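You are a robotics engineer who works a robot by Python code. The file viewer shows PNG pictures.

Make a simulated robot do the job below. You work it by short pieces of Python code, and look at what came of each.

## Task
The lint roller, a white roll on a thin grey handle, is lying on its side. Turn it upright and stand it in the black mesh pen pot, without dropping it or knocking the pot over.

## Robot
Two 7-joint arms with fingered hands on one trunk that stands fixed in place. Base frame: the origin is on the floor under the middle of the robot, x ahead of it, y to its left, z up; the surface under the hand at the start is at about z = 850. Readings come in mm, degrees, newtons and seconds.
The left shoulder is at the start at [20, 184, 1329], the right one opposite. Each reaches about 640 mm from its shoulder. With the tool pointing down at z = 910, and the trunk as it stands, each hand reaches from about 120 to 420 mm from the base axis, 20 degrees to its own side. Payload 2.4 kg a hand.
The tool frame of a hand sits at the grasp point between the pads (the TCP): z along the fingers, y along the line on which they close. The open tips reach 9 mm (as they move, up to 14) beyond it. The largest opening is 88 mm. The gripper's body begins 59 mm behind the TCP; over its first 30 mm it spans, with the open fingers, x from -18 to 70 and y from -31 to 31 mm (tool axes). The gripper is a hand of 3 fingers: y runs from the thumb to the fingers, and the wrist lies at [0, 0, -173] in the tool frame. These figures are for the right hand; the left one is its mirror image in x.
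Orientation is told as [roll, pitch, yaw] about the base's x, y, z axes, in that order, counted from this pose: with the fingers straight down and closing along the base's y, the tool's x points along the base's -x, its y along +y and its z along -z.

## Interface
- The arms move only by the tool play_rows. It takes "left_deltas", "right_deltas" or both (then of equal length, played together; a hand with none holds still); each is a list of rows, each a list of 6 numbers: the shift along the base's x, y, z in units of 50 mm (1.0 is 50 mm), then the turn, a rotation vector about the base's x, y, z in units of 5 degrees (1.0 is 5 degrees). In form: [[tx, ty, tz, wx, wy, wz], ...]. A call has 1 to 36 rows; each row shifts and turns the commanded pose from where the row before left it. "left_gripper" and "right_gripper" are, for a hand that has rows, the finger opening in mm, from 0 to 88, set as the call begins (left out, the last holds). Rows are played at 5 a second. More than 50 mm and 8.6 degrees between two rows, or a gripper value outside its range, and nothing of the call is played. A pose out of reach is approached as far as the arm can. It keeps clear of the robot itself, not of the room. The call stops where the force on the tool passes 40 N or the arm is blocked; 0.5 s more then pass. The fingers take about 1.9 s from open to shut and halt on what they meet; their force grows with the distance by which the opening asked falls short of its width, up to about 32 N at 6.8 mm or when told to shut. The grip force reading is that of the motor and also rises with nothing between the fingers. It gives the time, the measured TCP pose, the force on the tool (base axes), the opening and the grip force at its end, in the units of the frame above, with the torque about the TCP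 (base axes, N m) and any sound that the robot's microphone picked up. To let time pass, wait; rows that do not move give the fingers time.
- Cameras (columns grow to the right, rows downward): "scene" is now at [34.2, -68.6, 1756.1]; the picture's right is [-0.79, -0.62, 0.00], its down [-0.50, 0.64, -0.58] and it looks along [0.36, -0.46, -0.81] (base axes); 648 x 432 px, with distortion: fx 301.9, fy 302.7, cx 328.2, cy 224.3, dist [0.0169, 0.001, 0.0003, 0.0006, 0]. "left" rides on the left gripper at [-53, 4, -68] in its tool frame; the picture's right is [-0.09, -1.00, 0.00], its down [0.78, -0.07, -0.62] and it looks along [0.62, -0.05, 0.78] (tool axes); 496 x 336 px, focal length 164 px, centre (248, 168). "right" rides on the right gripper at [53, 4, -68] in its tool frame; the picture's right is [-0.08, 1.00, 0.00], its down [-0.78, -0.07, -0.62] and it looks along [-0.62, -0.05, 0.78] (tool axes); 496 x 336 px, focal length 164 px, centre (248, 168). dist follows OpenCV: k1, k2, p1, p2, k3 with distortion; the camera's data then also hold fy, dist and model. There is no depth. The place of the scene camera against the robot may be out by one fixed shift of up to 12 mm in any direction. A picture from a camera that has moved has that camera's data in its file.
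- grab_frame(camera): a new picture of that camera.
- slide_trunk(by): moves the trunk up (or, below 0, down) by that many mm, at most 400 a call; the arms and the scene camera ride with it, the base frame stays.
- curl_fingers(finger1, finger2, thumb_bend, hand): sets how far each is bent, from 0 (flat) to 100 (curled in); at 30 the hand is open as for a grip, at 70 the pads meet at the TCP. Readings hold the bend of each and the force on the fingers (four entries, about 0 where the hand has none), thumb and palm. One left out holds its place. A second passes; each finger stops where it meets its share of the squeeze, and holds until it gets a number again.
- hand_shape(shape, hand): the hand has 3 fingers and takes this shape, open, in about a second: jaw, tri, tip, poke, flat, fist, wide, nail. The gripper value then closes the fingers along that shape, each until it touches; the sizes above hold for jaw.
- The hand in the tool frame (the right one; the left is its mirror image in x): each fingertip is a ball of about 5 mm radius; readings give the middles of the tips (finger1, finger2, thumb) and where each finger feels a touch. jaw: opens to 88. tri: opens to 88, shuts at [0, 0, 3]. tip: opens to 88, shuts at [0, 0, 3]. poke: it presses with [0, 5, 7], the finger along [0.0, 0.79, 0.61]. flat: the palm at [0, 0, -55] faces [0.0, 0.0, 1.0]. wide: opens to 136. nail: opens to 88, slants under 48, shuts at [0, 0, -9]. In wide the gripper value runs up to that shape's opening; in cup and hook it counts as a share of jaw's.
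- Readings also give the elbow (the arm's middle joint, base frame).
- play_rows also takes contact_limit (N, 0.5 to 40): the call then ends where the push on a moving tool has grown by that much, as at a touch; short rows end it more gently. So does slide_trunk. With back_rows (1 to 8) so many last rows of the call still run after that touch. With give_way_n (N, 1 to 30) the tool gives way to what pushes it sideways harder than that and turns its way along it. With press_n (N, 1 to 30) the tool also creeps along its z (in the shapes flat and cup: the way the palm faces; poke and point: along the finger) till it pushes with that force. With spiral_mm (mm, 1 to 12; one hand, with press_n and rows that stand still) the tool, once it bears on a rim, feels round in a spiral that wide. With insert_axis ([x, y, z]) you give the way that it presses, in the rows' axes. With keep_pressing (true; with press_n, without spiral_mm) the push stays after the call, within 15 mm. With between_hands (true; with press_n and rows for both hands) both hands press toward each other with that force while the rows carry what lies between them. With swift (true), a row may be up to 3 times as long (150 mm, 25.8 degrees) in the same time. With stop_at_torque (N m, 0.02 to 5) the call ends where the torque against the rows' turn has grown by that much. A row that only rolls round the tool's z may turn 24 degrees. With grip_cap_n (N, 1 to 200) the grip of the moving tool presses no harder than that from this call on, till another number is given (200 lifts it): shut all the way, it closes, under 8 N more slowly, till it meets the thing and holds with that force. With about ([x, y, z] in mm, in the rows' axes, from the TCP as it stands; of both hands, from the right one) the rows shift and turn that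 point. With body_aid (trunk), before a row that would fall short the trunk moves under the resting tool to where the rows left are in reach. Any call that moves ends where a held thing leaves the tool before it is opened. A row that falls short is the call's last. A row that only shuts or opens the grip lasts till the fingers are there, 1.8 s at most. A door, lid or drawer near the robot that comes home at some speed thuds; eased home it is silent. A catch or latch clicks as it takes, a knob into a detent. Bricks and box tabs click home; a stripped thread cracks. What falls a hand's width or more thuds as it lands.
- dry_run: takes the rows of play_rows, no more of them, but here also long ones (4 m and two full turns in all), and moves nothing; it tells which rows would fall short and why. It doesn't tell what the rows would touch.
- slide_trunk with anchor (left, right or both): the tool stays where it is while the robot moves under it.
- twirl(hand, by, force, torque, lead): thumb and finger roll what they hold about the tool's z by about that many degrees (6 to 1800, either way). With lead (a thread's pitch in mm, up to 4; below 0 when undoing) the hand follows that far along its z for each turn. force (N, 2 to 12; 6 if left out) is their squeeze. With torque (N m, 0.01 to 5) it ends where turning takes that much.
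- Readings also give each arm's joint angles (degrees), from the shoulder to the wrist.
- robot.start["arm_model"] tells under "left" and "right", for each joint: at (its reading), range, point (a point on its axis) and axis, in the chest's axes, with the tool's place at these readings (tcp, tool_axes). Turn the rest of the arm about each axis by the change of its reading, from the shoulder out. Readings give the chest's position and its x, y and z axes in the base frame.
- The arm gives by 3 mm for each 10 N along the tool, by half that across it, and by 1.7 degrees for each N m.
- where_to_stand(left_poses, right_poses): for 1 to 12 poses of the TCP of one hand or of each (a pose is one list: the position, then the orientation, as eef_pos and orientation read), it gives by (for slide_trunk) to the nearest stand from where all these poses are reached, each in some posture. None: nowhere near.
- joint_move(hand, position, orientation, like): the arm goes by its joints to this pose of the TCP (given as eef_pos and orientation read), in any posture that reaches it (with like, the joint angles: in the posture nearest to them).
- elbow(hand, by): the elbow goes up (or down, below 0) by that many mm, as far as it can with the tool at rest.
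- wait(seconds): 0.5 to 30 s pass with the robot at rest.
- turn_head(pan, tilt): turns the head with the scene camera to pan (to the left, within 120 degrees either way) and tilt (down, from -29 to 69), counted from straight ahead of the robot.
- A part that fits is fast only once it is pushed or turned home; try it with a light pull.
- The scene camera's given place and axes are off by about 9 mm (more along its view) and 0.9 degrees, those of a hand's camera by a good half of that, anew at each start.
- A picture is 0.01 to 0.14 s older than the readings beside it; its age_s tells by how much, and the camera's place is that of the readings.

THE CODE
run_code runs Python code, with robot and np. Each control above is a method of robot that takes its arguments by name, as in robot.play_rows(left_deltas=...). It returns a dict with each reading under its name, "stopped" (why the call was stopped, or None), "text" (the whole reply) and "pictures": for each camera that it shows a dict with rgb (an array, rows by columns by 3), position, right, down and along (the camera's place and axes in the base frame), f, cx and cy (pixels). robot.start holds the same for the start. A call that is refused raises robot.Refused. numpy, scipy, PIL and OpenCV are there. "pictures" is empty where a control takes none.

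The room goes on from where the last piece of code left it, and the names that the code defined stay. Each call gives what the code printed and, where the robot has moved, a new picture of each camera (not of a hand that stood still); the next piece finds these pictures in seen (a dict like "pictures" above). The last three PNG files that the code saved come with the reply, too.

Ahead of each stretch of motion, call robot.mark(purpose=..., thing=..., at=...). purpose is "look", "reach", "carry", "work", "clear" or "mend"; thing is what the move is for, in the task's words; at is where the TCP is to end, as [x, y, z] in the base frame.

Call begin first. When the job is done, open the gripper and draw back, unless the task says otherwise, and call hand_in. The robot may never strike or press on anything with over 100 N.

Request:
begin()

```text
The code runs in /workdir/runs/start0.
t: 0.0
left_eef_pos: [325.9, -17.8, 1214.7]
left_orientation: [-0.1, -0.1, -0.1]
left_contact_force: [0.2, 0.8, -0.2]
left_wrist_torque: [0.01, 0.01, -0.02]
left_gripper_width: 88.1
left_gripper_force: 0.0
left_shape: jaw
left_bend: [30.0, 30.0, 30.0]
left_finger forces: [0.0, 0.1, 0.0, 0.0, 0.0, 0.0]
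left_fingertips: [[-8.5, 49.0, 2.9], [7.6, 49.4, 3.7], [0.1, -49.4, 3.2]]
left_joint angles: [116.0, 5.7, 71.0, 86.5, 117.5, 77.0, -16.7]
left_elbow: [242.9, 180.5, 1425.7]
right_eef_pos: [204.4, -295.4, 1182.1]
right_orientation: [0.0, 0.0, 0.1]
right_contact_force: [-0.3, 0.4, 0.2]
right_wrist_torque: [-0.01, -0.01, 0.01]
right_gripper_width: 88.2
right_gripper_force: 0.2
right_shape: jaw
right_bend: [30.0, 30.0, 30.0]
right_finger forces: [0.0, 0.0, 0.0, 0.0, 0.0, 0.0]
right_fingertips: [[7.7, 49.3, 3.8], [-8.2, 49.5, 3.5], [-0.3, -49.5, 3.3]]
right_joint angles: [169.5, 20.9, -25.0, 137.3, -31.6, -27.3, -90.6]
right_elbow: [82.4, -279.4, 1538.6]
trunk travel left (down, up): [-542.0, 288.0]
chest position: [0.9, 0.2, 1328.7]
chest axes: [[1.0, 0.0, -0.0002], [0.0, 1.0, 0.0001], [0.0002, -0.0001, 1.0]]
head pan, tilt: [-51.8, 54.4]
at 0 s; pictures: scene, right, left
```

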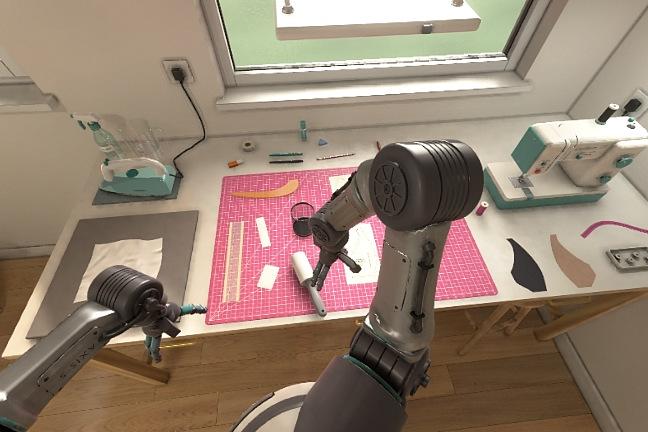

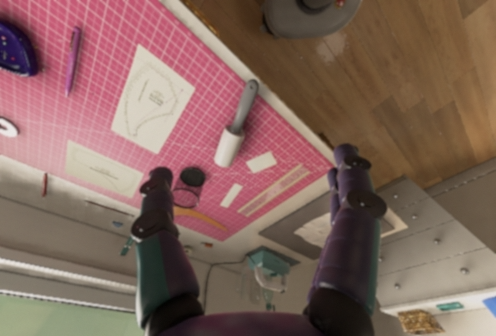

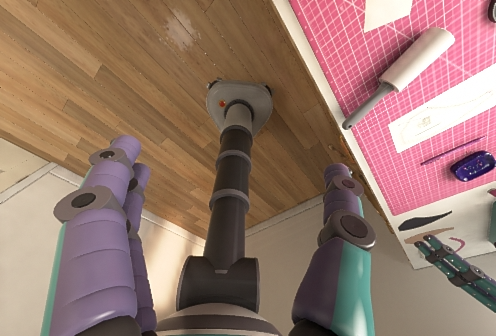

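```python
import numpy as np, cv2
from PIL import Image
np.set_printoptions(precision=3, suppress=True, linewidth=160)
S=robot.start
print(S.keys())
for k,v in S['pictures'].items():
    print(k,{kk:vv for kk,vv in v.items() if kk!='rgb'})
print(S['arm_model'])
def crop(p,box,scale,name):
    im=Image.fromarray(p['rgb']).crop(box)
    im=im.resize((int(im.width*scale),int(im.height*scale)),Image.BICUBIC)
    im.save(name)
P=S['pictures']
crop(P['scene'],(250,180,370,330),7,'a.png')
crop(P['right'],(150,60,300,230),6,'b.png')
crop(P['left'],(320,0,496,150),6,'c.png')
```

```text
dict_keys(['stopped', 'text', 't', 'left_eef_pos', 'left_orientation', 'left_contact_force', 'left_wrist_torque', 'left_gripper_width', 'left_gripper_force', 'left_shape', 'left_bend', 'left_finger forces', 'left_fingertips', 'left_joint angles', 'left_elbow', 'right_eef_pos', 'right_orientation', 'right_contact_force', 'right_wrist_torque', 'right_gripper_width', 'right_gripper_force', 'right_shape', 'right_bend', 'right_finger forces', 'right_fingertips', 'right_joint angles', 'right_elbow', 'trunk travel left (down, up)', 'chest position', 'chest axes', 'head pan, tilt', 'pictures', 'arm_model'])
scene {'position': array([  34.2,  -68.6, 1756.1]), 'right': array([-0.786, -0.618,  0.   ]), 'down': array([-0.503,  0.639, -0.582]), 'along': array([ 0.359, -0.457, -0.814]), 'f': 301.9, 'cx': 328.2, 'cy': 224.3, 'fy': 302.7, 'dist': array([0.017, 0.001, 0.   , 0.001, 0.   ]), 'model': 'radial', 'age_s': 0.038}
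right {'position': array([ 152.7, -290.8, 1249.9]), 'right': array([0.084, 0.997, 0.001]), 'down': array([ 0.782, -0.066,  0.62 ]), 'along': array([ 0.618, -0.052, -0.784]), 'f': 163.8, 'cx': 248.0, 'cy': 168.0, 'age_s': 0.049}
left {'position': array([ 377.7,  -12.7, 1284.3]), 'right': array([ 0.084, -0.997, -0.001]), 'down': array([-0.782, -0.066,  0.62 ]), 'along': array([-0.618, -0.051, -0.785]), 'f': 163.8, 'cx': 248.0, 'cy': 168.0, 'age_s': 0.032}
{'left': {'at': [115.95, 5.72, 70.99, 86.53, 117.47, 77.0, -16.74], 'range': [[-66.0, 170.0], [-23.0, 147.0], [-147.0, 147.0], [2.0, 144.0], [-164.0, 164.0], [-115.0, 115.0], [-172.0, 172.0]], 'point': [[19.7, 123.3, 0.2], [19.7, 184.5, 0.2], [83.9, 191.6, 31.5], [239.6, 183.6, 97.8], [282.5, 121.8, 93.7], [324.7, -18.3, 60.0], [324.8, -18.3, 5.0]], 'axis': [[0.0, -1.0, 0.0001], [-0.4378, 0.0001, 0.8991], [-0.8946, -0.0997, -0.4356], [0.3847, 0.324, -0.8643], [-0.2811, 0.933, 0.2247], [0.9575, 0.2883, 0.0006], [-0.0007, 0.0001, 1.0]], 'slides': [False, False, False, False, False, False, False], 'tcp': [324.9, -18.3, -113.1], 'tool_axes': [[-1.0, -0.0003, -0.0007], [-0.0003, 1.0, -0.0001], [0.0007, -0.0001, -1.0]]}, 'right': {'at': [169.46, 20.93, -25.01, 137.34, -31.62, -27.35, -90.61], 'range': [[-66.0, 170.0], [-23.0, 147.0], [-147.0, 147.0], [2.0, 144.0], [-164.0, 164.0], [-115.0, 115.0], [-172.0, 172.0]], 'point': [[19.7, -123.0, 0.2], [19.7, -184.2, 0.3], [31.9, -209.8, 66.2], [83.1, -280.0, 211.7], [135.3, -294.3, 159.2], [204.3, -295.0, 25.8], [204.3, -295.0, -29.2]], 'axis': [[0.0, -1.0, 0.0001], [0.9832, 0.0, -0.1827], [0.1706, -0.3572, 0.9183], [0.4747, 0.8465, 0.241], [0.4596, -0.0049, -0.8881], [-0.0108, -0.9999, -0.0001], [0.0002, 0.0001, -1.0]], 'slides': [False, False, False, False, False, False, False], 'tcp':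 [204.3, -295.0, -147.2], 'tool_axes': [[-1.0, 0.0, -0.0002], [0.0, 1.0, 0.0001], [0.0002, 0.0001, -1.0]]}}
at 0 s; pictures: a.png, b.png, c.png
```

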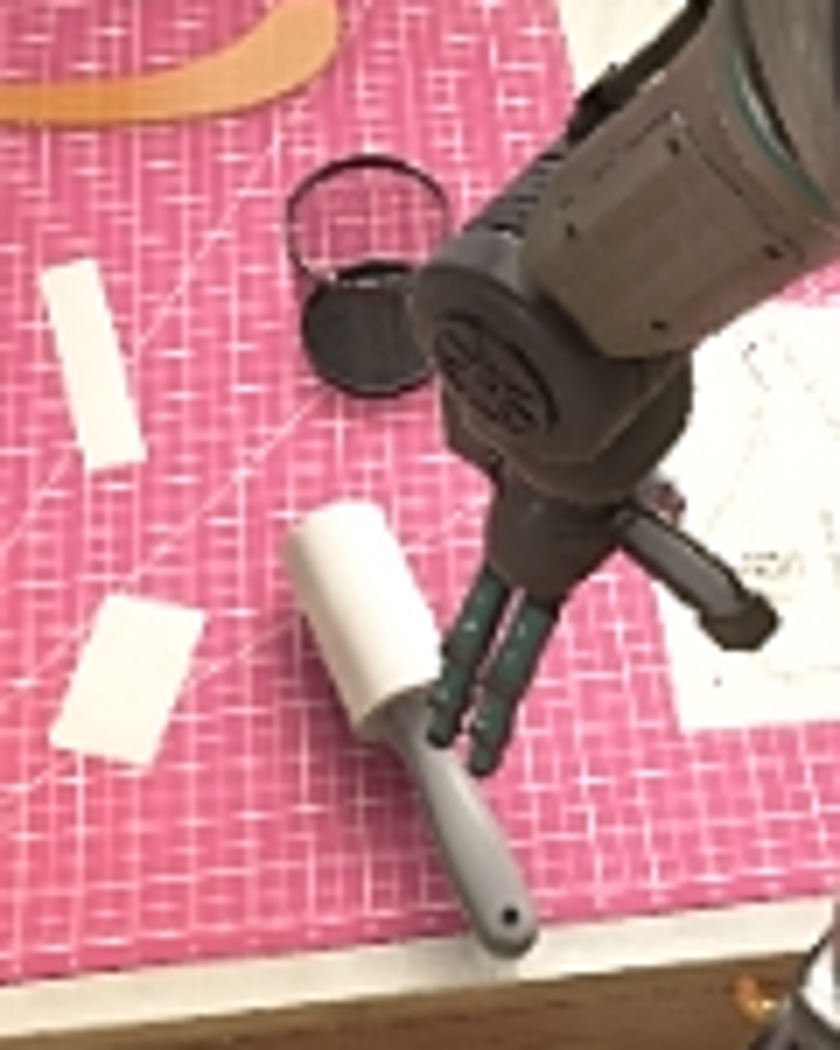

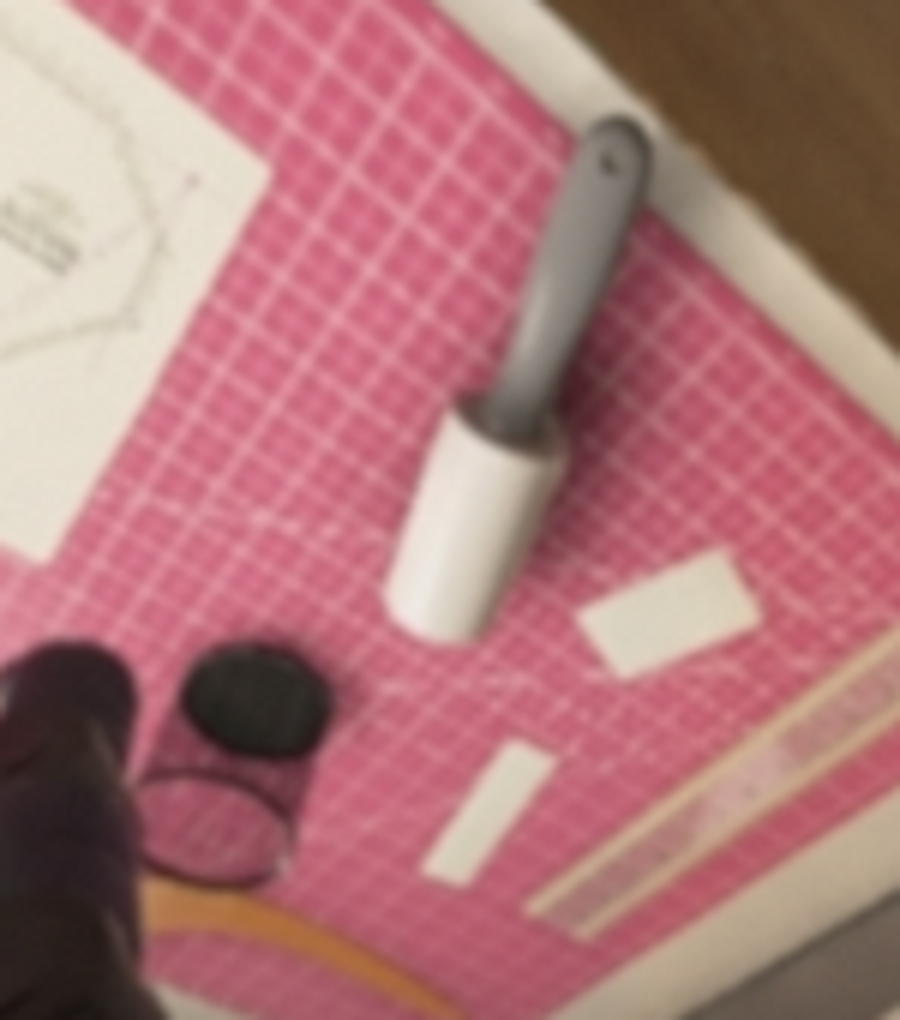

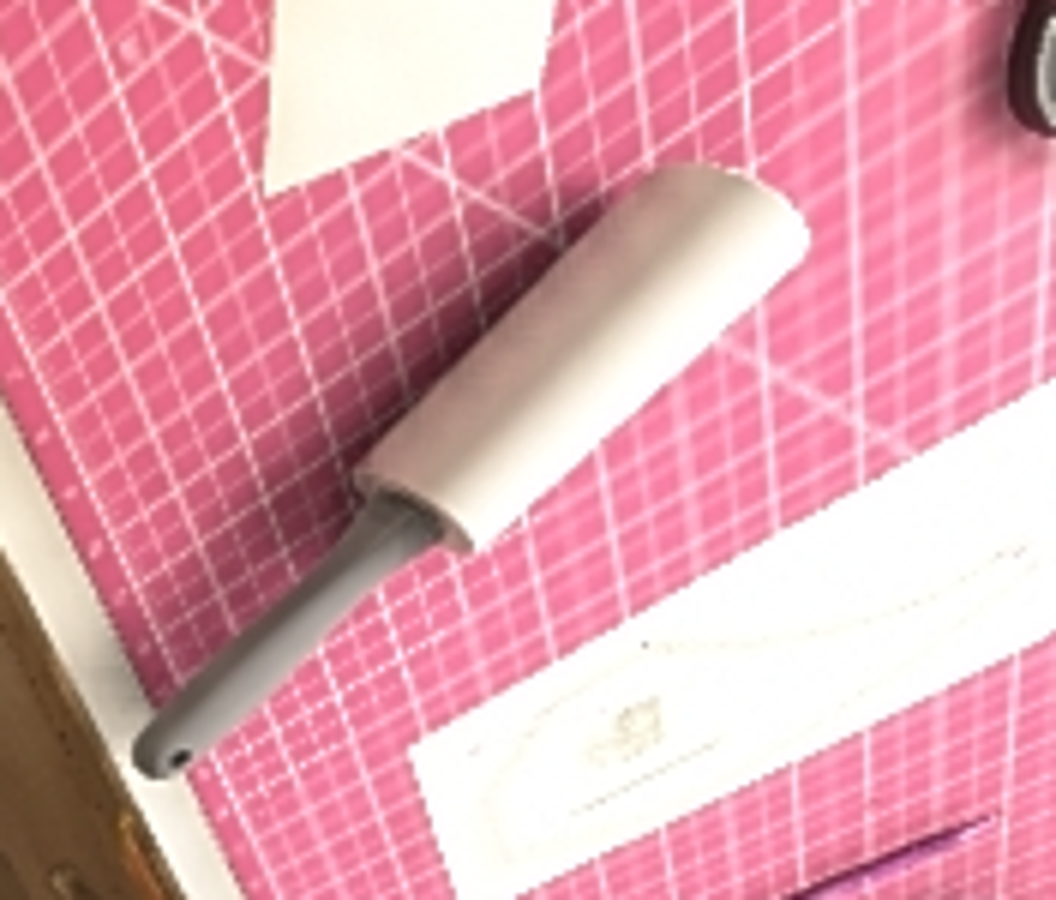

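```python
def ray(p,u,v):
    if 'dist' in p:
        K=np.array([[p['f'],0,p['cx']],[0,p['fy'],p['cy']],[0,0,1]])
        x,y=cv2.undistortPoints(np.array([[[u,v]]],float),K,np.array(p['dist'],float))[0,0]
    else:
        x,y=(u-p['cx'])/p['f'],(v-p['cy'])/p['f']
    d=np.array(p['right'])*x+np.array(p['down'])*y+np.array(p['along'])
    return np.array(p['position'],float),d/np.linalg.norm(d)
def proj(p,X):
    X=np.atleast_2d(X)-p['position']
    c=np.stack([X@p['right'],X@p['down'],X@p['along']],1)
    x=c[:,0]/c[:,2];y=c[:,1]/c[:,2]
    if 'dist' in p:
        k1,k2,p1,p2,k3=p['dist'];r2=x*x+y*y
        g=1+k1*r2+k2*r2**2+k3*r2**3
        x,y=x*g+2*p1*x*y+p2*(r2+2*x*x),y*g+p1*(r2+2*y*y)+2*p2*x*y
    return np.stack([p['cx']+p['f']*x,p['cy']+p.get('fy',p['f'])*y],1)
def tri(rs):
    A=np.zeros((3,3));b=np.zeros(3)
    for o,d in rs:
        M=np.eye(3)-np.outer(d,d);A+=M;b+=M@o
    X=np.linalg.solve(A,b)
    return X,[round(float(np.linalg.norm(np.cross(X-o,d))),1) for o,d in rs]
def onz(r,z):
    o,d=r;return o+d*(z-o[2])/d[2]
sc=lambda x,y:ray(P['scene'],250+x/7-.5,180+y/7-.5)
ri=lambda x,y:ray(P['right'],150+x/6-.5,60+y/6-.5)
le=lambda x,y:ray(P['left'],320+x/6-.5,0+y/6-.5)
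print('hole',tri([sc(510,915),ri(608,160),le(181,758)]))
print('paper corner',tri([sc(683,733),ri(273,168),le(410,747)]))
print('small paper c1',tri([sc(147,772),ri(727,548),le(265,195)]))
print('small paper c2',tri([sc(205,611),ri(578,614),le(537,90)]))
print('small paper c3',tri([sc(111,594),ri(622,682)]))
print('small paper c4',tri([sc(49,741),ri(763,617)]))
print('pot bottom',tri([sc(372,330),ri(256,700)]))
print('pot rim',tri([sc(370,222),ri(213,828)]))
print('roll near',tri([sc(395,705),ri(512,425),le(412,515)]))
print('roll far',tri([sc(332,535),ri(432,615),le(745,205)]))
for z in (850,855):
  print(z,[onz(r,z) for r in (sc(683,733),ri(273,168),le(410,747))])
  print(z,[onz(r,z) for r in (sc(147,772),ri(727,548),le(265,195))])
  print(z,[onz(r,z) for r in (sc(372,330),ri(256,700))])
```

```text
hole (array([ 230.251, -291.901,  894.015]), [11.8, 3.1, 9.3])
paper corner (array([ 230.066, -416.247,  858.383]), [11.2, 3.9, 7.4])
small paper c1 (array([ 410.941, -251.034,  854.903]), [11.9, 4.8, 7.2])
small paper c2 (array([ 445.316, -326.071,  852.848]), [13.3, 5.5, 8.0])
small paper c3 (array([ 487.17 , -307.425,  861.469]), [7.3, 7.3])
small paper c4 (array([ 450.078, -235.961,  867.342]), [9.4, 9.4])
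pot bottom (array([ 524.457, -528.462,  805.119]), [4.3, 4.3])
pot rim (array([ 509.17 , -517.638,  921.039]), [7.4, 7.4])
roll near (array([ 328.225, -337.716,  884.957]), [14.0, 5.2, 9.3])
roll far (array([ 419.677, -390.618,  877.056]), [6.7, 2.6, 4.5])
850 [array([ 240.032, -428.853,  850.   ]), array([ 228.545, -416.137,  850.   ]), array([ 224.107, -415.858,  850.   ])]
850 [array([ 420.896, -262.339,  850.   ]), array([ 410.595, -246.895,  850.   ]), array([ 407.789, -246.396,  850.   ])]
850 [array([ 501.741, -511.292,  850.   ]), array([ 486.061, -500.15 ,  850.   ])]
855 [array([ 238.896, -426.865,  855.   ]), array([ 227.596, -414.57 ,  855.   ]), array([ 225.875, -411.216,  855.   ])]
855 [array([ 418.762, -261.27 ,  855.   ]), array([ 407.37 , -247.444,  855.   ]), array([ 407.443, -243.706,  855.   ])]
855 [array([ 499.161, -508.849,  855.   ]), array([ 481.893, -497.533,  855.   ])]
at 0 s; pictures: none, as the robot has not moved
```

```python
def grab(cam,n=4):
    fs=[]
    for i in range(n):
        r=robot.grab_frame(camera=cam)
        p=r['pictures'][cam]; fs.append(p['rgb'].astype(float))
    p=dict(p); p['rgb']=np.clip(np.mean(fs,0),0,255).astype(np.uint8)
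    return p
P0={c:grab(c) for c in ('scene','right','left')}
crop(P0['scene'],(280,192,330,246),18,'a.png')
crop(P0['right'],(162,158,216,214),18,'b.png')
crop(P0['scene'],(0,0,648,432),2.4,'c.png')
```

```text
at 0 s; pictures: a.png, b.png, c.png
```

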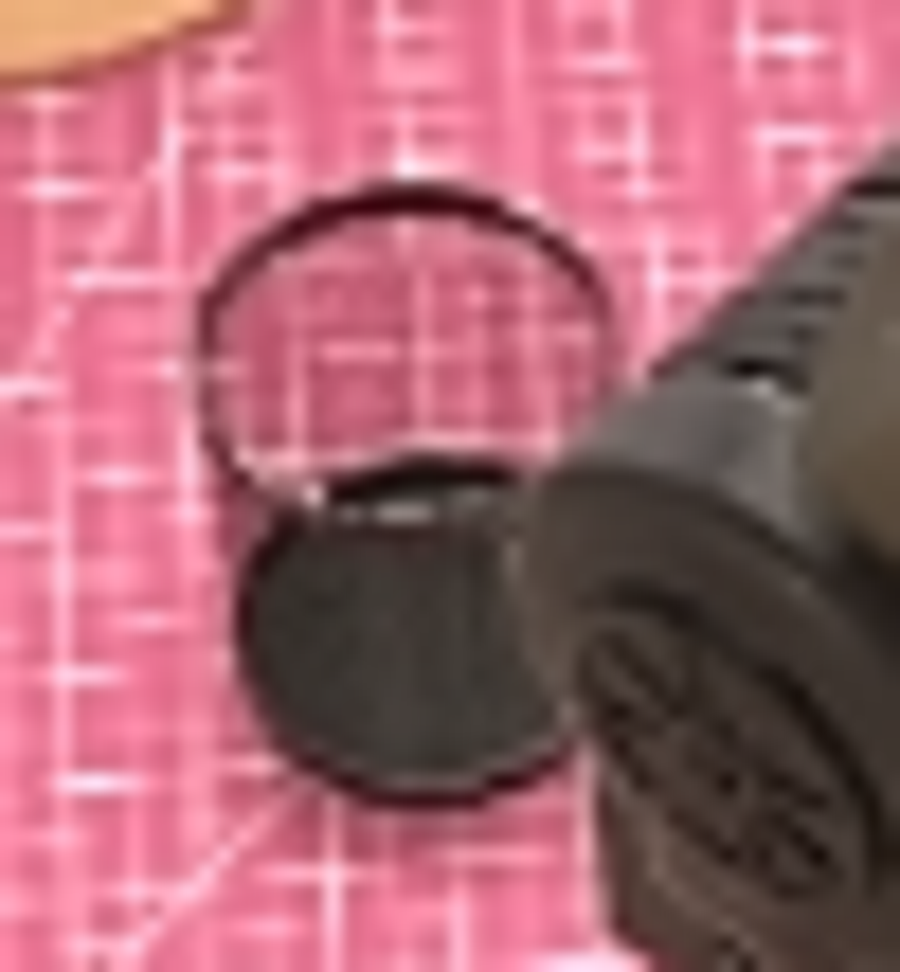

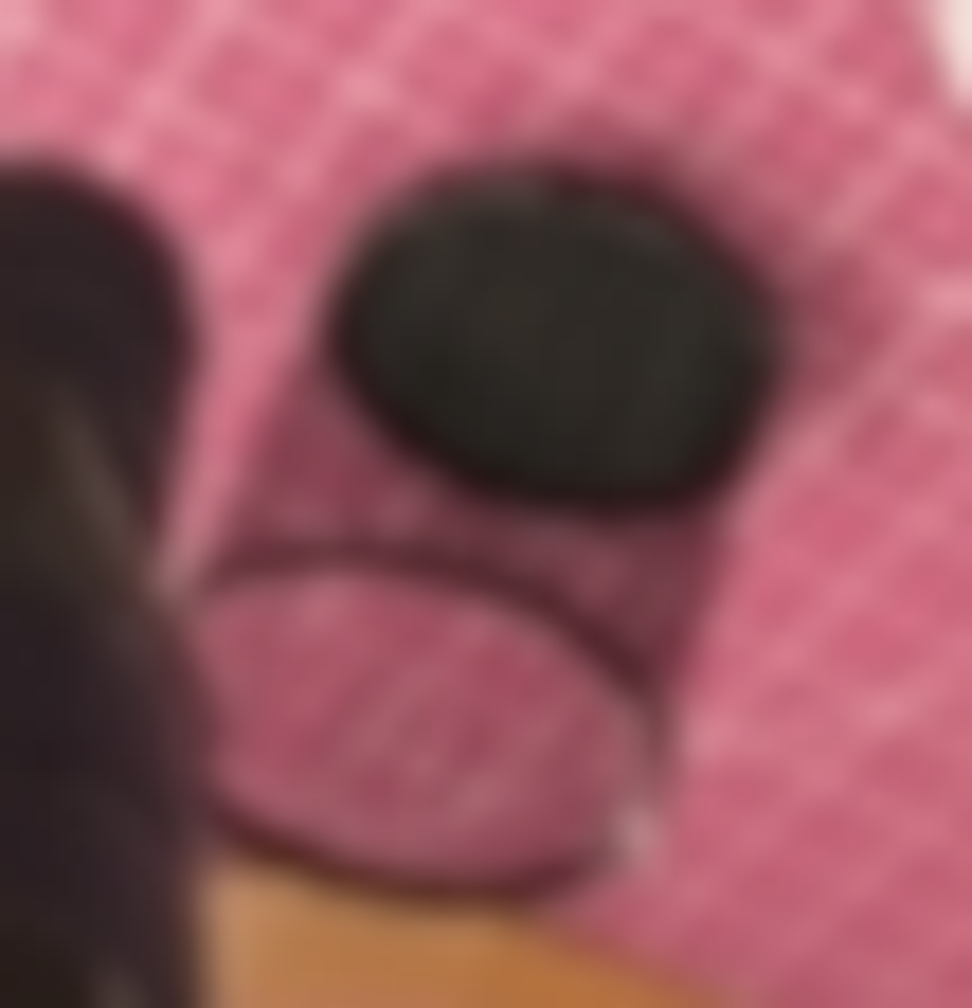

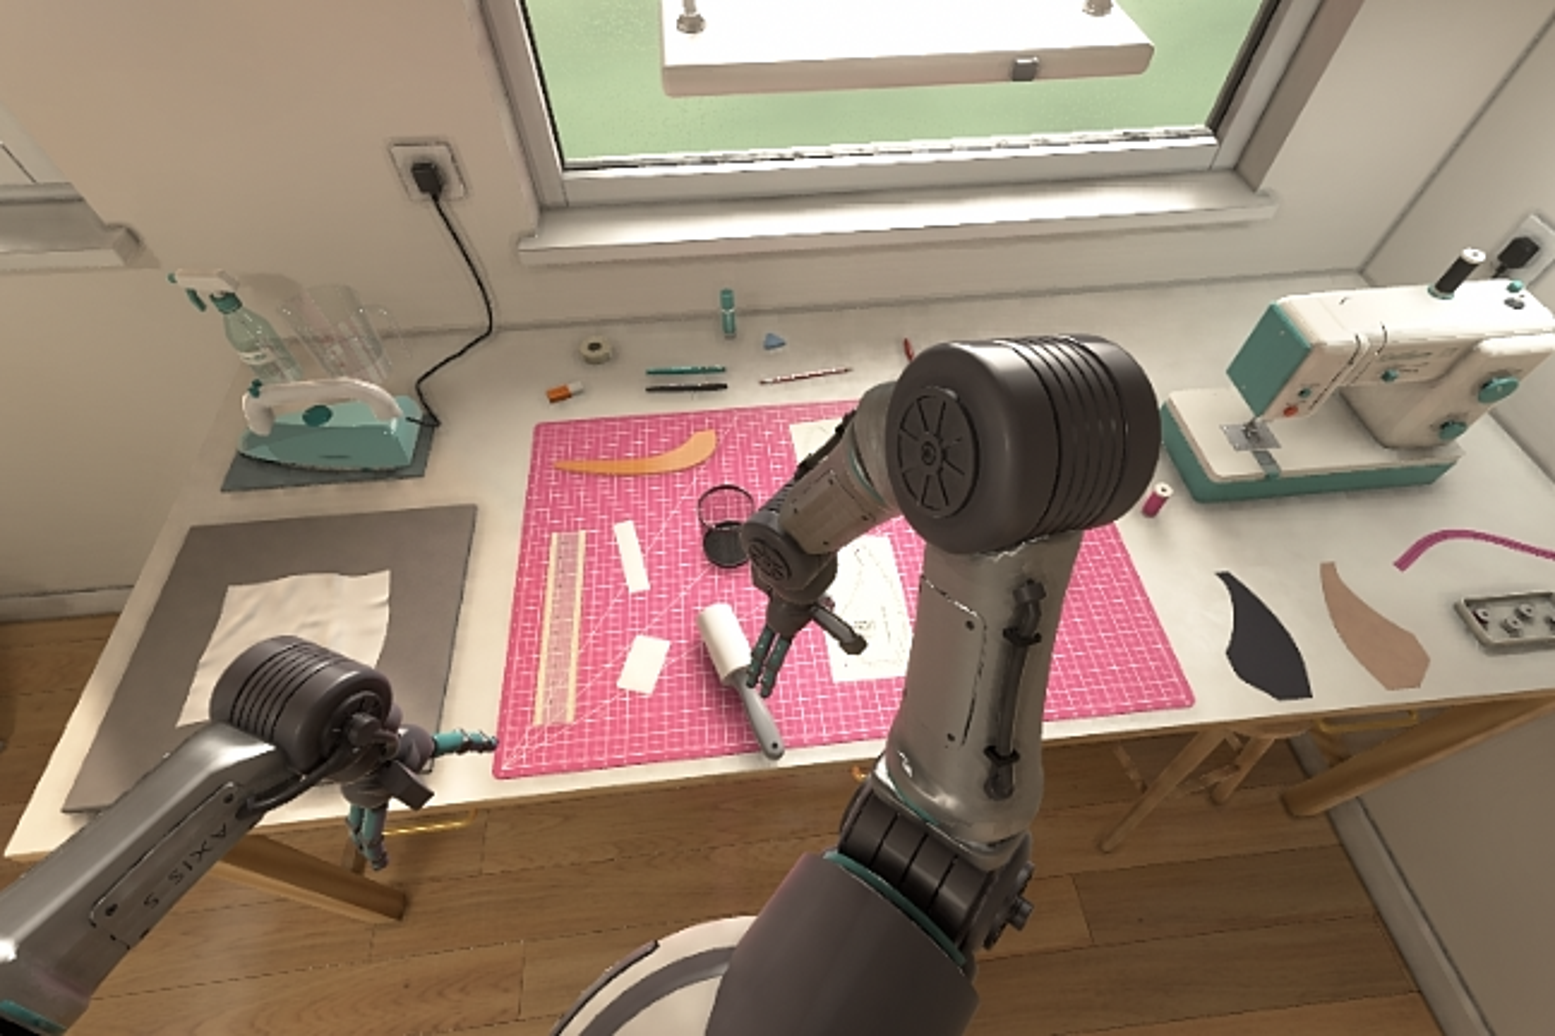

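```python
from scipy.optimize import least_squares
from scipy.spatial.transform import Rotation as Rot
def adj(p,e):
    q=dict(p);Rm=Rot.from_rotvec(np.radians(e[3:6])).as_matrix()
    B=np.stack([p['right'],p['down'],p['along']],1)
    B2=B@Rm
    q['position']=p['position']+B@e[:3];q['right'],q['down'],q['along']=B2.T
    return q
s_=lambda x,y:('scene',(250+x/7-.5,180+y/7-.5))
r_=lambda x,y:('right',(150+x/6-.5,60+y/6-.5))
l_=lambda x,y:('left',(320+x/6-.5,0+y/6-.5))
obs={'hole':[s_(510,915),r_(608,160),l_(181,758)],
 'p0':[s_(683,733),r_(273,168),l_(410,747)],
 'c1':[s_(147,772),r_(727,548),l_(265,195)],
 'c2':[s_(205,611),r_(578,614),l_(537,90)],
 'c3':[s_(111,594),r_(622,682)],'c4':[s_(49,741),r_(763,617)],
 'd1':[s_(147,458),r_(514,738)],'d2':[s_(87,471),r_(557,758)],'d3':[s_(39,269),r_(462,888)],'d4':[s_(93,258),r_(422,873)]}
names=list(obs);cams=['scene','right','left']
sig={'scene':[8]*3+[.6]*3,'right':[3]*3+[.35]*3,'left':[3]*3+[.35]*3}
def unpack(x):
    E={c:x[6*i:6*i+6] for i,c in enumerate(cams)};zt=x[18];X=x[19:].reshape(-1,3);return E,zt,X
def res(x):
    E,zt,X=unpack(x);r=[]
    C={c:adj(P[c],E[c]) for c in cams}
    for c in cams:r+=list(E[c]/np.array(sig[c]))
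    r.append((zt-852)/4)
    for n,Xi in zip(names,X):
        for c,uv in obs[n]:r+=list((proj(C[c],Xi)[0]-uv)/.4)
        if n!='hole':r.append((Xi[2]-zt)/.3)
    return r
x0=np.r_[np.zeros(18),852,np.concatenate([tri([ray(P[c],*uv) for c,uv in obs[n]])[0] for n in names])]
sol=least_squares(res,x0);E,zt,X=unpack(sol.x)
print(E,zt,sol.cost);print(dict(zip(names,X)))
C={c:adj(P0[c],E[c]) for c in cams}
# pot
def circ(c,r,n=200):
    t=np.linspace(0,2*np.pi,n);return np.array(c)+r*np.stack([np.cos(t),np.sin(t),0*t],1)
def dist_curve(uv,cur):
    a=cur[:-1];b=cur[1:];d=b-a
    t=np.clip(((uv-a)*d).sum(1)/((d*d).sum(1)+1e-12),0,1)
    return np.min(np.linalg.norm(a+d*t[:,None]-uv,axis=1))
sa=lambda x,y:np.array([280+x/18-.5,192+y/18-.5]);rb=lambda x,y:np.array([162+x/18-.5,158+y/18-.5])
rim={'scene':[sa(*q) for q in [(400,197),(290,235),(210,325),(225,440),(530,235),(600,320),(400,513),(315,495)]],
     'right':[rb(*q) for q in [(240,565),(340,550),(500,590),(640,695),(630,830),(470,892),(320,865),(220,820)]]}
bot={'scene':[sa(*q) for q in [(235,620),(280,755),(420,810),(560,765)]],'right':[rb(*q) for q in [(325,320),(400,200),(530,158),(700,215),(782,340)]]}
def res2(x):
    r=[]
    for c in rim:
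        cur=proj(C[c],circ([x[0],x[1],x[2]],x[3]));r+=[dist_curve(q,cur) for q in rim[c]]
        cur=proj(C[c],circ([x[0],x[1],zt+1],x[4]));r+=[dist_curve(q,cur) for q in bot[c]]
    return r
s2=least_squares(res2,[484,-499,945,37,37]);print('pot',s2.x,s2.cost)
print('roll near',tri([ray(C[c],*uv) for c,uv in (s_(395,705),r_(512,425),l_(412,515))]))
print('roll far',tri([ray(C[c],*uv) for c,uv in (s_(332,535),r_(432,615),l_(745,205))]))
```

```text
{'scene': array([ 0.132,  4.297, -8.617, -0.635, -0.069, -0.202]), 'right': array([ 1.389, -0.132, -0.524, -0.103, -0.009,  0.035]), 'left': array([ 2.431, -1.553,  0.571,  0.128,  0.125, -0.087])} 852.7996800650006 9.069574999773803
{'hole': array([ 228.644, -289.088,  887.605]), 'p0': array([ 228.668, -414.085,  852.809]), 'c1': array([ 409.874, -246.533,  852.795]), 'c2': array([ 442.564, -320.374,  852.796]), 'c3': array([ 486.937, -300.752,  852.817]), 'c4': array([ 453.062, -228.479,  852.806]), 'd1': array([ 524.878, -364.196,  852.801]), 'd2': array([ 542.761, -341.226,  852.789]), 'd3': array([ 652.423, -413.444,  852.792]), 'd4': array([ 635.29 , -436.207,  852.796])}
pot [ 484.767 -495.698  945.57    38.186   40.837] 1.4490006225258283
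roll near (array([ 326.885, -333.658,  882.069]), [4.3, 3.0, 2.0])
roll far (array([ 416.875, -384.46 ,  878.112]), [4.9, 2.4, 2.7])
at 0 s; pictures: none, as the robot has not moved
```

```python
crop(P0['scene'],(284,246,334,322),13,'a.png')
crop(P0['right'],(205,74,267,174),10,'b.png')
crop(P0['left'],(336,20,462,136),9,'c.png')
```

```text
at 0 s; pictures: a.png, b.png, c.png
```

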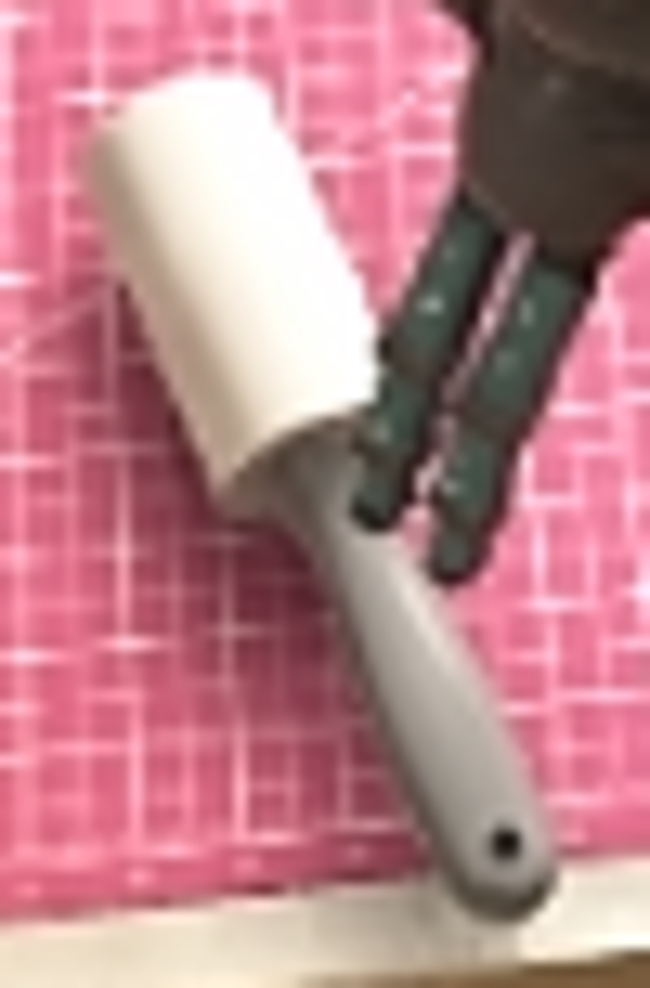

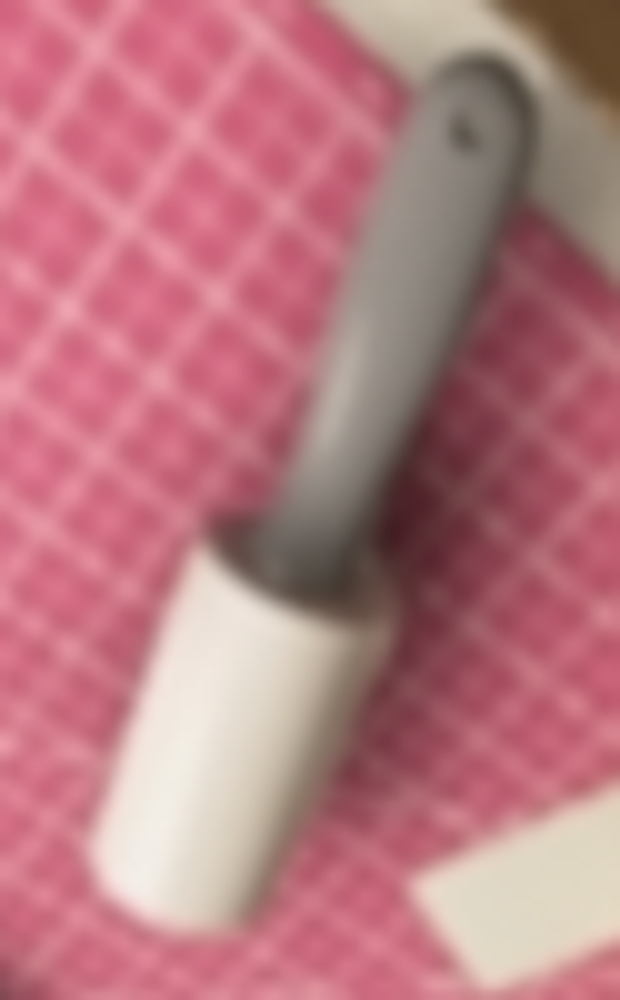

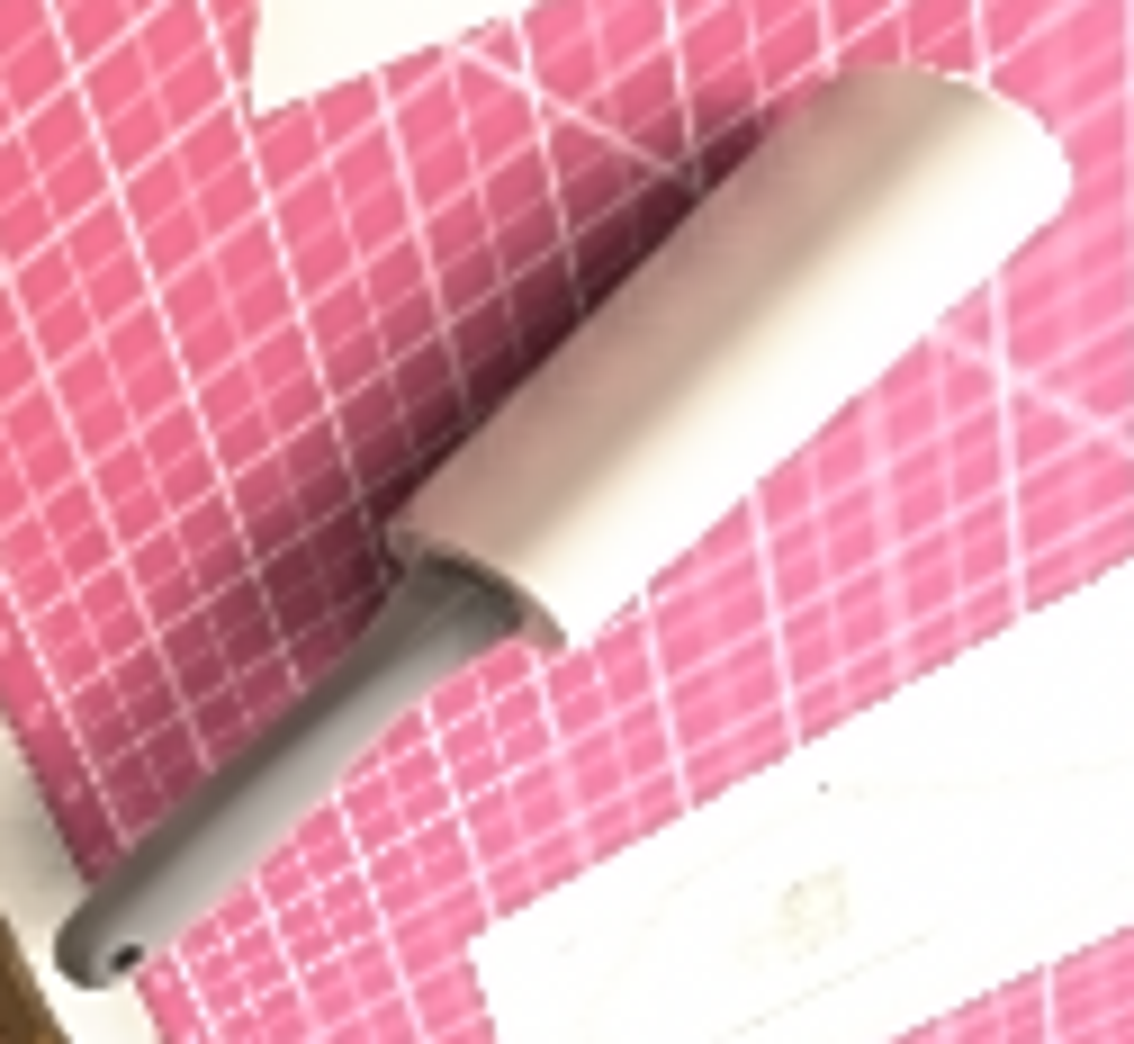

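```python
sa=lambda x,y:np.array([284+x/13-.5,246+y/13-.5]);rb=lambda x,y:np.array([205+x/10-.5,74+y/10-.5]);lc=lambda x,y:np.array([336+x/9-.5,20+y/9-.5])
sil={'scene':[sa(*q) for q in [(85,170),(130,290),(185,440),(275,110),(330,240),(372,330),(130,95),(210,68)]],
 'right':[rb(*q) for q in [(185,580),(140,700),(95,830),(130,915),(200,938),(290,850),(350,725),(390,630)]],
 'left':[lc(*q) for q in [(420,490),(600,310),(780,125),(900,68),(1000,90),(1065,160),(1000,270),(800,445),(620,610)]]}
nearc={'scene':[sa(*q) for q in [(240,470),(290,432),(350,412)]],'right':[rb(*q) for q in [(230,570),(280,603),(340,620)]],'left':[lc(*q) for q in [(420,530),(480,555),(540,600)]]}
def circ3(c,a,r,n=120):
    a=a/np.linalg.norm(a);u=np.cross(a,[0,0,1.] if abs(a[2])<.9 else [1.,0,0]);u/=np.linalg.norm(u);v=np.cross(a,u)
    t=np.linspace(0,2*np.pi,n);return c+r*(np.outer(np.cos(t),u)+np.outer(np.sin(t),v))
from scipy.spatial import ConvexHull
def hull(pts):
    h=ConvexHull(pts);v=list(h.vertices);return pts[v+v[:1]]
def res3(x):
    A=x[:3];B=x[3:6];r_=x[6];r=[]
    for c in sil:
        c1=proj(C[c],circ3(A,B-A,r_));c2=proj(C[c],circ3(B,B-A,r_));h=hull(np.r_[c1,c2])
        r+=[dist_curve(q,h) for q in sil[c]];r+=[dist_curve(q,c1) for q in nearc[c]]
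    return r
s3=least_squares(res3,[327,-334,878,417,-384,878,24]);print(s3.x,s3.cost)
A=s3.x[:3];B=s3.x[3:6];ax=(B-A)/np.linalg.norm(B-A);print('len',np.linalg.norm(B-A),ax,np.degrees(np.arctan2(ax[1],ax[0])))
print('tip',tri([ray(C['scene'],*sa(510,912)),ray(C['right'],*rb(492,56)),ray(C['left'],*lc(65,975))]))
for q in [(410,170),(530,190),(340,290),(480,320),(285,470),(395,480)]:
    print(q,onz(ray(C['right'],*rb(*q)),878))
for nm,(c,q) in {'tipR':('right',rb(492,52)),'tipL':('left',lc(62,978)),'tipS':('scene',sa(512,922))}.items():
    T=onz(ray(C[c],*q),878);print(nm,T,(T-A)@ax,np.cross(ax,T-A))
```

```text
[ 324.954 -335.266  877.987  414.922 -382.924  877.341   26.227] 2.0574925804431854
len 101.81306904065775 [ 0.884 -0.468 -0.006] -27.910993540231434
tip (array([ 218.657, -280.734,  877.619]), [2.2, 2.3, 1.9])
(410, 170) [ 238.346 -301.634  878.   ]
(530, 190) [ 244.436 -276.604  878.   ]
(340, 290) [ 261.457 -319.3    878.   ]
(480, 320) [ 270.537 -289.016  878.   ]
(285, 470) [ 301.219 -337.181  878.   ]
(395, 480) [ 305.871 -311.579  878.   ]
tipR [ 217.673 -283.001  878.   ] -119.263689471147 [ 0.325  0.669 -4.033]
tipL [ 216.184 -278.996  878.   ] -122.45504034541537 [ 0.351  0.678 -1.191]
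tipS [ 218.643 -277.899  878.   ] -120.79484247092759 [0.358 0.663 0.93 ]
at 0 s; pictures: none, as the robot has not moved
```

```python
R0=np.diag([-1.,1,-1])
def R_of(o): return Rot.from_euler('xyz',o,degrees=True).as_matrix()@R0
def o_of(R): return Rot.from_matrix(R@R0.T).as_euler('xyz',degrees=True)
def pose_rows(poses):
    rows=[]
    for (p0,Ra),(p1,Rb) in zip(poses[:-1],poses[1:]):
        rows.append([float(v) for v in np.r_[(np.array(p1)-p0)/50,np.degrees(Rot.from_matrix(Rb@Ra.T).as_rotvec())/5]])
    return rows
yaw=-27.9;pre=8.
Rg=R_of([0,pre,yaw]);print(Rg)
a_h=np.array([np.cos(np.radians(yaw)),np.sin(np.radians(yaw)),0])
G=A+a_h*42;G[2]=873
tip0=A-a_h*120.5;tip0[2]=878
tip_t=Rg.T@(tip0-G);print('G',G,'tip in tool',tip_t)
pot=np.array([484.8,-495.7]);yaw2=-33
a2=np.array([np.cos(np.radians(yaw2)),np.sin(np.radians(yaw2)),0])
Rp=R_of([0,pre-78,yaw2])
tipP=np.r_[pot,856]+a2*4
Pp=tipP-Rp@tip_t;print('place',Pp,o_of(Rp))
Pa=Pp+[0,0,115]
print(robot.where_to_stand(right_poses=[list(G)+list(o_of(Rg)),list(Pa)+list(o_of(Rp)),list(Pp)+list(o_of(Rp))]))
cur=(np.array(S['right_eef_pos']),R_of(S['right_orientation']))
for dz in (150,190):
    u=np.array([0,0,dz])
    poses=[cur,(G+u+[0,0,80],Rg),(G+u,Rg),(G+u+[0,0,60],Rg),(Pa+u,Rp),(Pp+u,Rp),(Pp+u-Rp[:,2]*90,Rp)]
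    r=robot.dry_run(right_deltas=pose_rows(poses));print(dz,r['text'])
    for p,R in poses: print('  wrist dist',round(np.linalg.norm(p-173*R[:,2]-[20,-184,1329])))
```

```text
[[-0.875  0.468 -0.123]
 [ 0.463  0.884  0.065]
 [ 0.139  0.    -0.99 ]]
G [ 362.072 -354.919  873.   ] tip in tool [161.614  -0.     17.664]
place [ 520.591 -518.943 1013.909] [  0. -70. -33.]
{'stopped': None, 'text': 'by: None', 'by': None, 'pictures': {}}
150 every row is in reach
right fingertips at the last pose, as now bent (base frame): [[477.0, -432.0, 1185.0], [482.0, -435.0, 1200.0], [425.0, -516.0, 1193.0]]
  wrist dist 217
  wrist dist 410
  wrist dist 428
  wrist dist 413
  wrist dist 440
  wrist dist 452
  wrist dist 363
190 every row is in reach
right fingertips at the last pose, as now bent (base frame): [[477.0, -432.0, 1225.0], [482.0, -435.0, 1240.0], [425.0, -516.0, 1233.0]]
  wrist dist 217
  wrist dist 407
  wrist dist 417
  wrist dist 408
  wrist dist 442
  wrist dist 445
  wrist dist 357
at 0 s; pictures: scene
```

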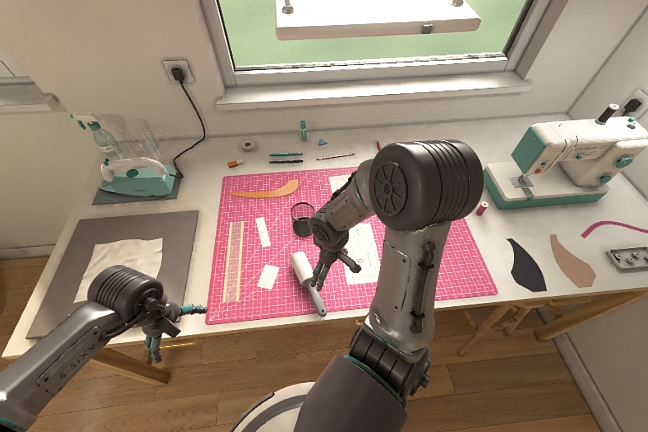

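```python
pre=5.;Rg=R_of([0,pre,yaw])
G=A+a_h*40;G[2]=873
tip_t=Rg.T@(tip0-G);print('G',G,'tip in tool',tip_t)
yaw2=-27.9
a2=np.array([np.cos(np.radians(yaw2)),np.sin(np.radians(yaw2)),0])
Rv=R_of([0,pre-90,yaw2]);Rp=Rot.from_rotvec(np.radians(-102)*Rg[:,1]).as_matrix()@Rg
Pa=np.r_[pot,975]-Rv@tip_t
Pp=np.r_[pot,856]-a2*4-Rp@tip_t;print(Pa,Pp,Rp[:,2])
L=[list(G)+list(o_of(Rg)),list(Pa)+list(o_of(Rv)),list(Pp)+list(o_of(Rp))]
for l in L: print(np.round(l),robot.where_to_stand(right_poses=[l])['text'])
print(robot.where_to_stand(right_poses=L)['text'])
for dz in (150,170):
    u=np.array([0,0,dz])
    poses=[cur,(G+u+[0,0,80],Rg),(G+u,Rg),(G+u+[0,0,60],Rg),(Pa+u,Rv),(Pp+u,Rp),(Pp+u-a2*90,Rp)]
    r=robot.dry_run(right_deltas=pose_rows(poses));print(dz,r['text'])
    print([round(np.linalg.norm(p-173*R[:,2]-[20,-184,1329])) for p,R in poses])
```

```text
G [ 360.304 -353.983  873.   ] tip in tool [160.325  -0.      9.008]
[ 489.219 -498.04  1135.5  ] [ 456.096 -480.502 1014.032] [ 0.877 -0.464  0.122]
[ 360. -354.  873.    0.    5.  -28.] by: -300.0
[ 489. -498. 1136.    0.  -85.  -28.] by: -200.0
[ 456. -481. 1014.  180.  -83.  152.] by: -300.0
by: -200.0
150 every row is in reach
right fingertips at the last pose, as now bent (base frame): [[404.0, -397.0, 1156.0], [402.0, -396.0, 1172.0], [356.0, -484.0, 1164.0]]
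[217, 399, 417, 402, 395, 403, 327]
170 every row is in reach
right fingertips at the last pose, as now bent (base frame): [[404.0, -397.0, 1176.0], [402.0, -396.0, 1192.0], [356.0, -484.0, 1184.0]]
[217, 397, 411, 399, 394, 394, 316]
at 0 s; pictures: scene
```

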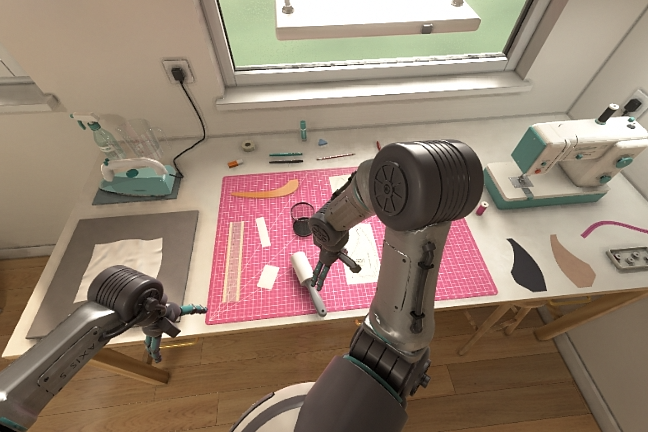

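```python
u=np.array([0,0,200])
poses=[cur,(G+u+[0,0,80],Rg),(G+u,Rg),(G+u+[0,0,60],Rg),(Pa+u,Rv),(Pp+u,Rp),(Pp+u-a2*90,Rp)]
r=robot.dry_run(right_deltas=pose_rows(poses));print(r['text'])
if 'every row is in reach' in r['text']:
    robot.mark(purpose='reach',thing='lint roller',at=[float(v) for v in G])
    r=robot.slide_trunk(by=-200);print(r['text'])
    last=r
    P1={c:grab(c) for c in ('scene','right','left')}
    crop(P1['right'],(0,0,496,336),3,'a.png')
```

```text
every row is in reach
right fingertips at the last pose, as now bent (base frame): [[404.0, -397.0, 1206.0], [402.0, -396.0, 1222.0], [356.0, -484.0, 1214.0]]
t: 3.0
left_eef_pos: [325.6, -18.2, 1015.2]
left_orientation: [-0.1, -0.1, -0.1]
left_contact_force: [-0.2, 0.7, -0.4]
left_wrist_torque: [0.02, -0.05, -0.03]
left_gripper_width: 88.1
left_gripper_force: 0.1
left_shape: jaw
left_bend: [30.0, 30.0, 30.0]
left_finger forces: [0.1, 0.0, 0.0, 0.0, 0.1, 0.0]
left_fingertips: [[-8.5, 49.0, 2.9], [7.6, 49.4, 3.7], [0.1, -49.4, 3.2]]
left_joint angles: [115.9, 5.7, 70.9, 86.4, 117.4, 76.9, -16.8]
left_elbow: [238.8, 182.8, 1227.4]
right_eef_pos: [204.8, -295.0, 981.4]
right_orientation: [0.0, 0.0, 0.1]
right_contact_force: [-0.1, 0.7, -0.7]
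right_wrist_torque: [0.0, -0.01, 0.03]
right_gripper_width: 88.2
right_gripper_force: 0.0
right_shape: jaw
right_bend: [30.0, 30.0, 30.0]
right_finger forces: [0.0, 0.0, 0.0, 0.0, 0.1, 0.1]
right_fingertips: [[7.7, 49.3, 3.8], [-8.2, 49.5, 3.5], [-0.3, -49.5, 3.3]]
right_joint angles: [169.2, 20.9, -25.0, 137.3, -31.6, -27.1, -90.6]
right_elbow: [85.5, -280.4, 1340.2]
trunk travel left (down, up): [-342.0, 488.0]
chest position: [-0.0, 0.0, 1129.8]
chest axes: [[1.0, 0.0, -0.0003], [0.0, 1.0, 0.0001], [0.0003, -0.0001, 1.0]]
head pan, tilt: [-51.8, 54.4]
at 3 s; pictures: scene, right, left, a.png
```

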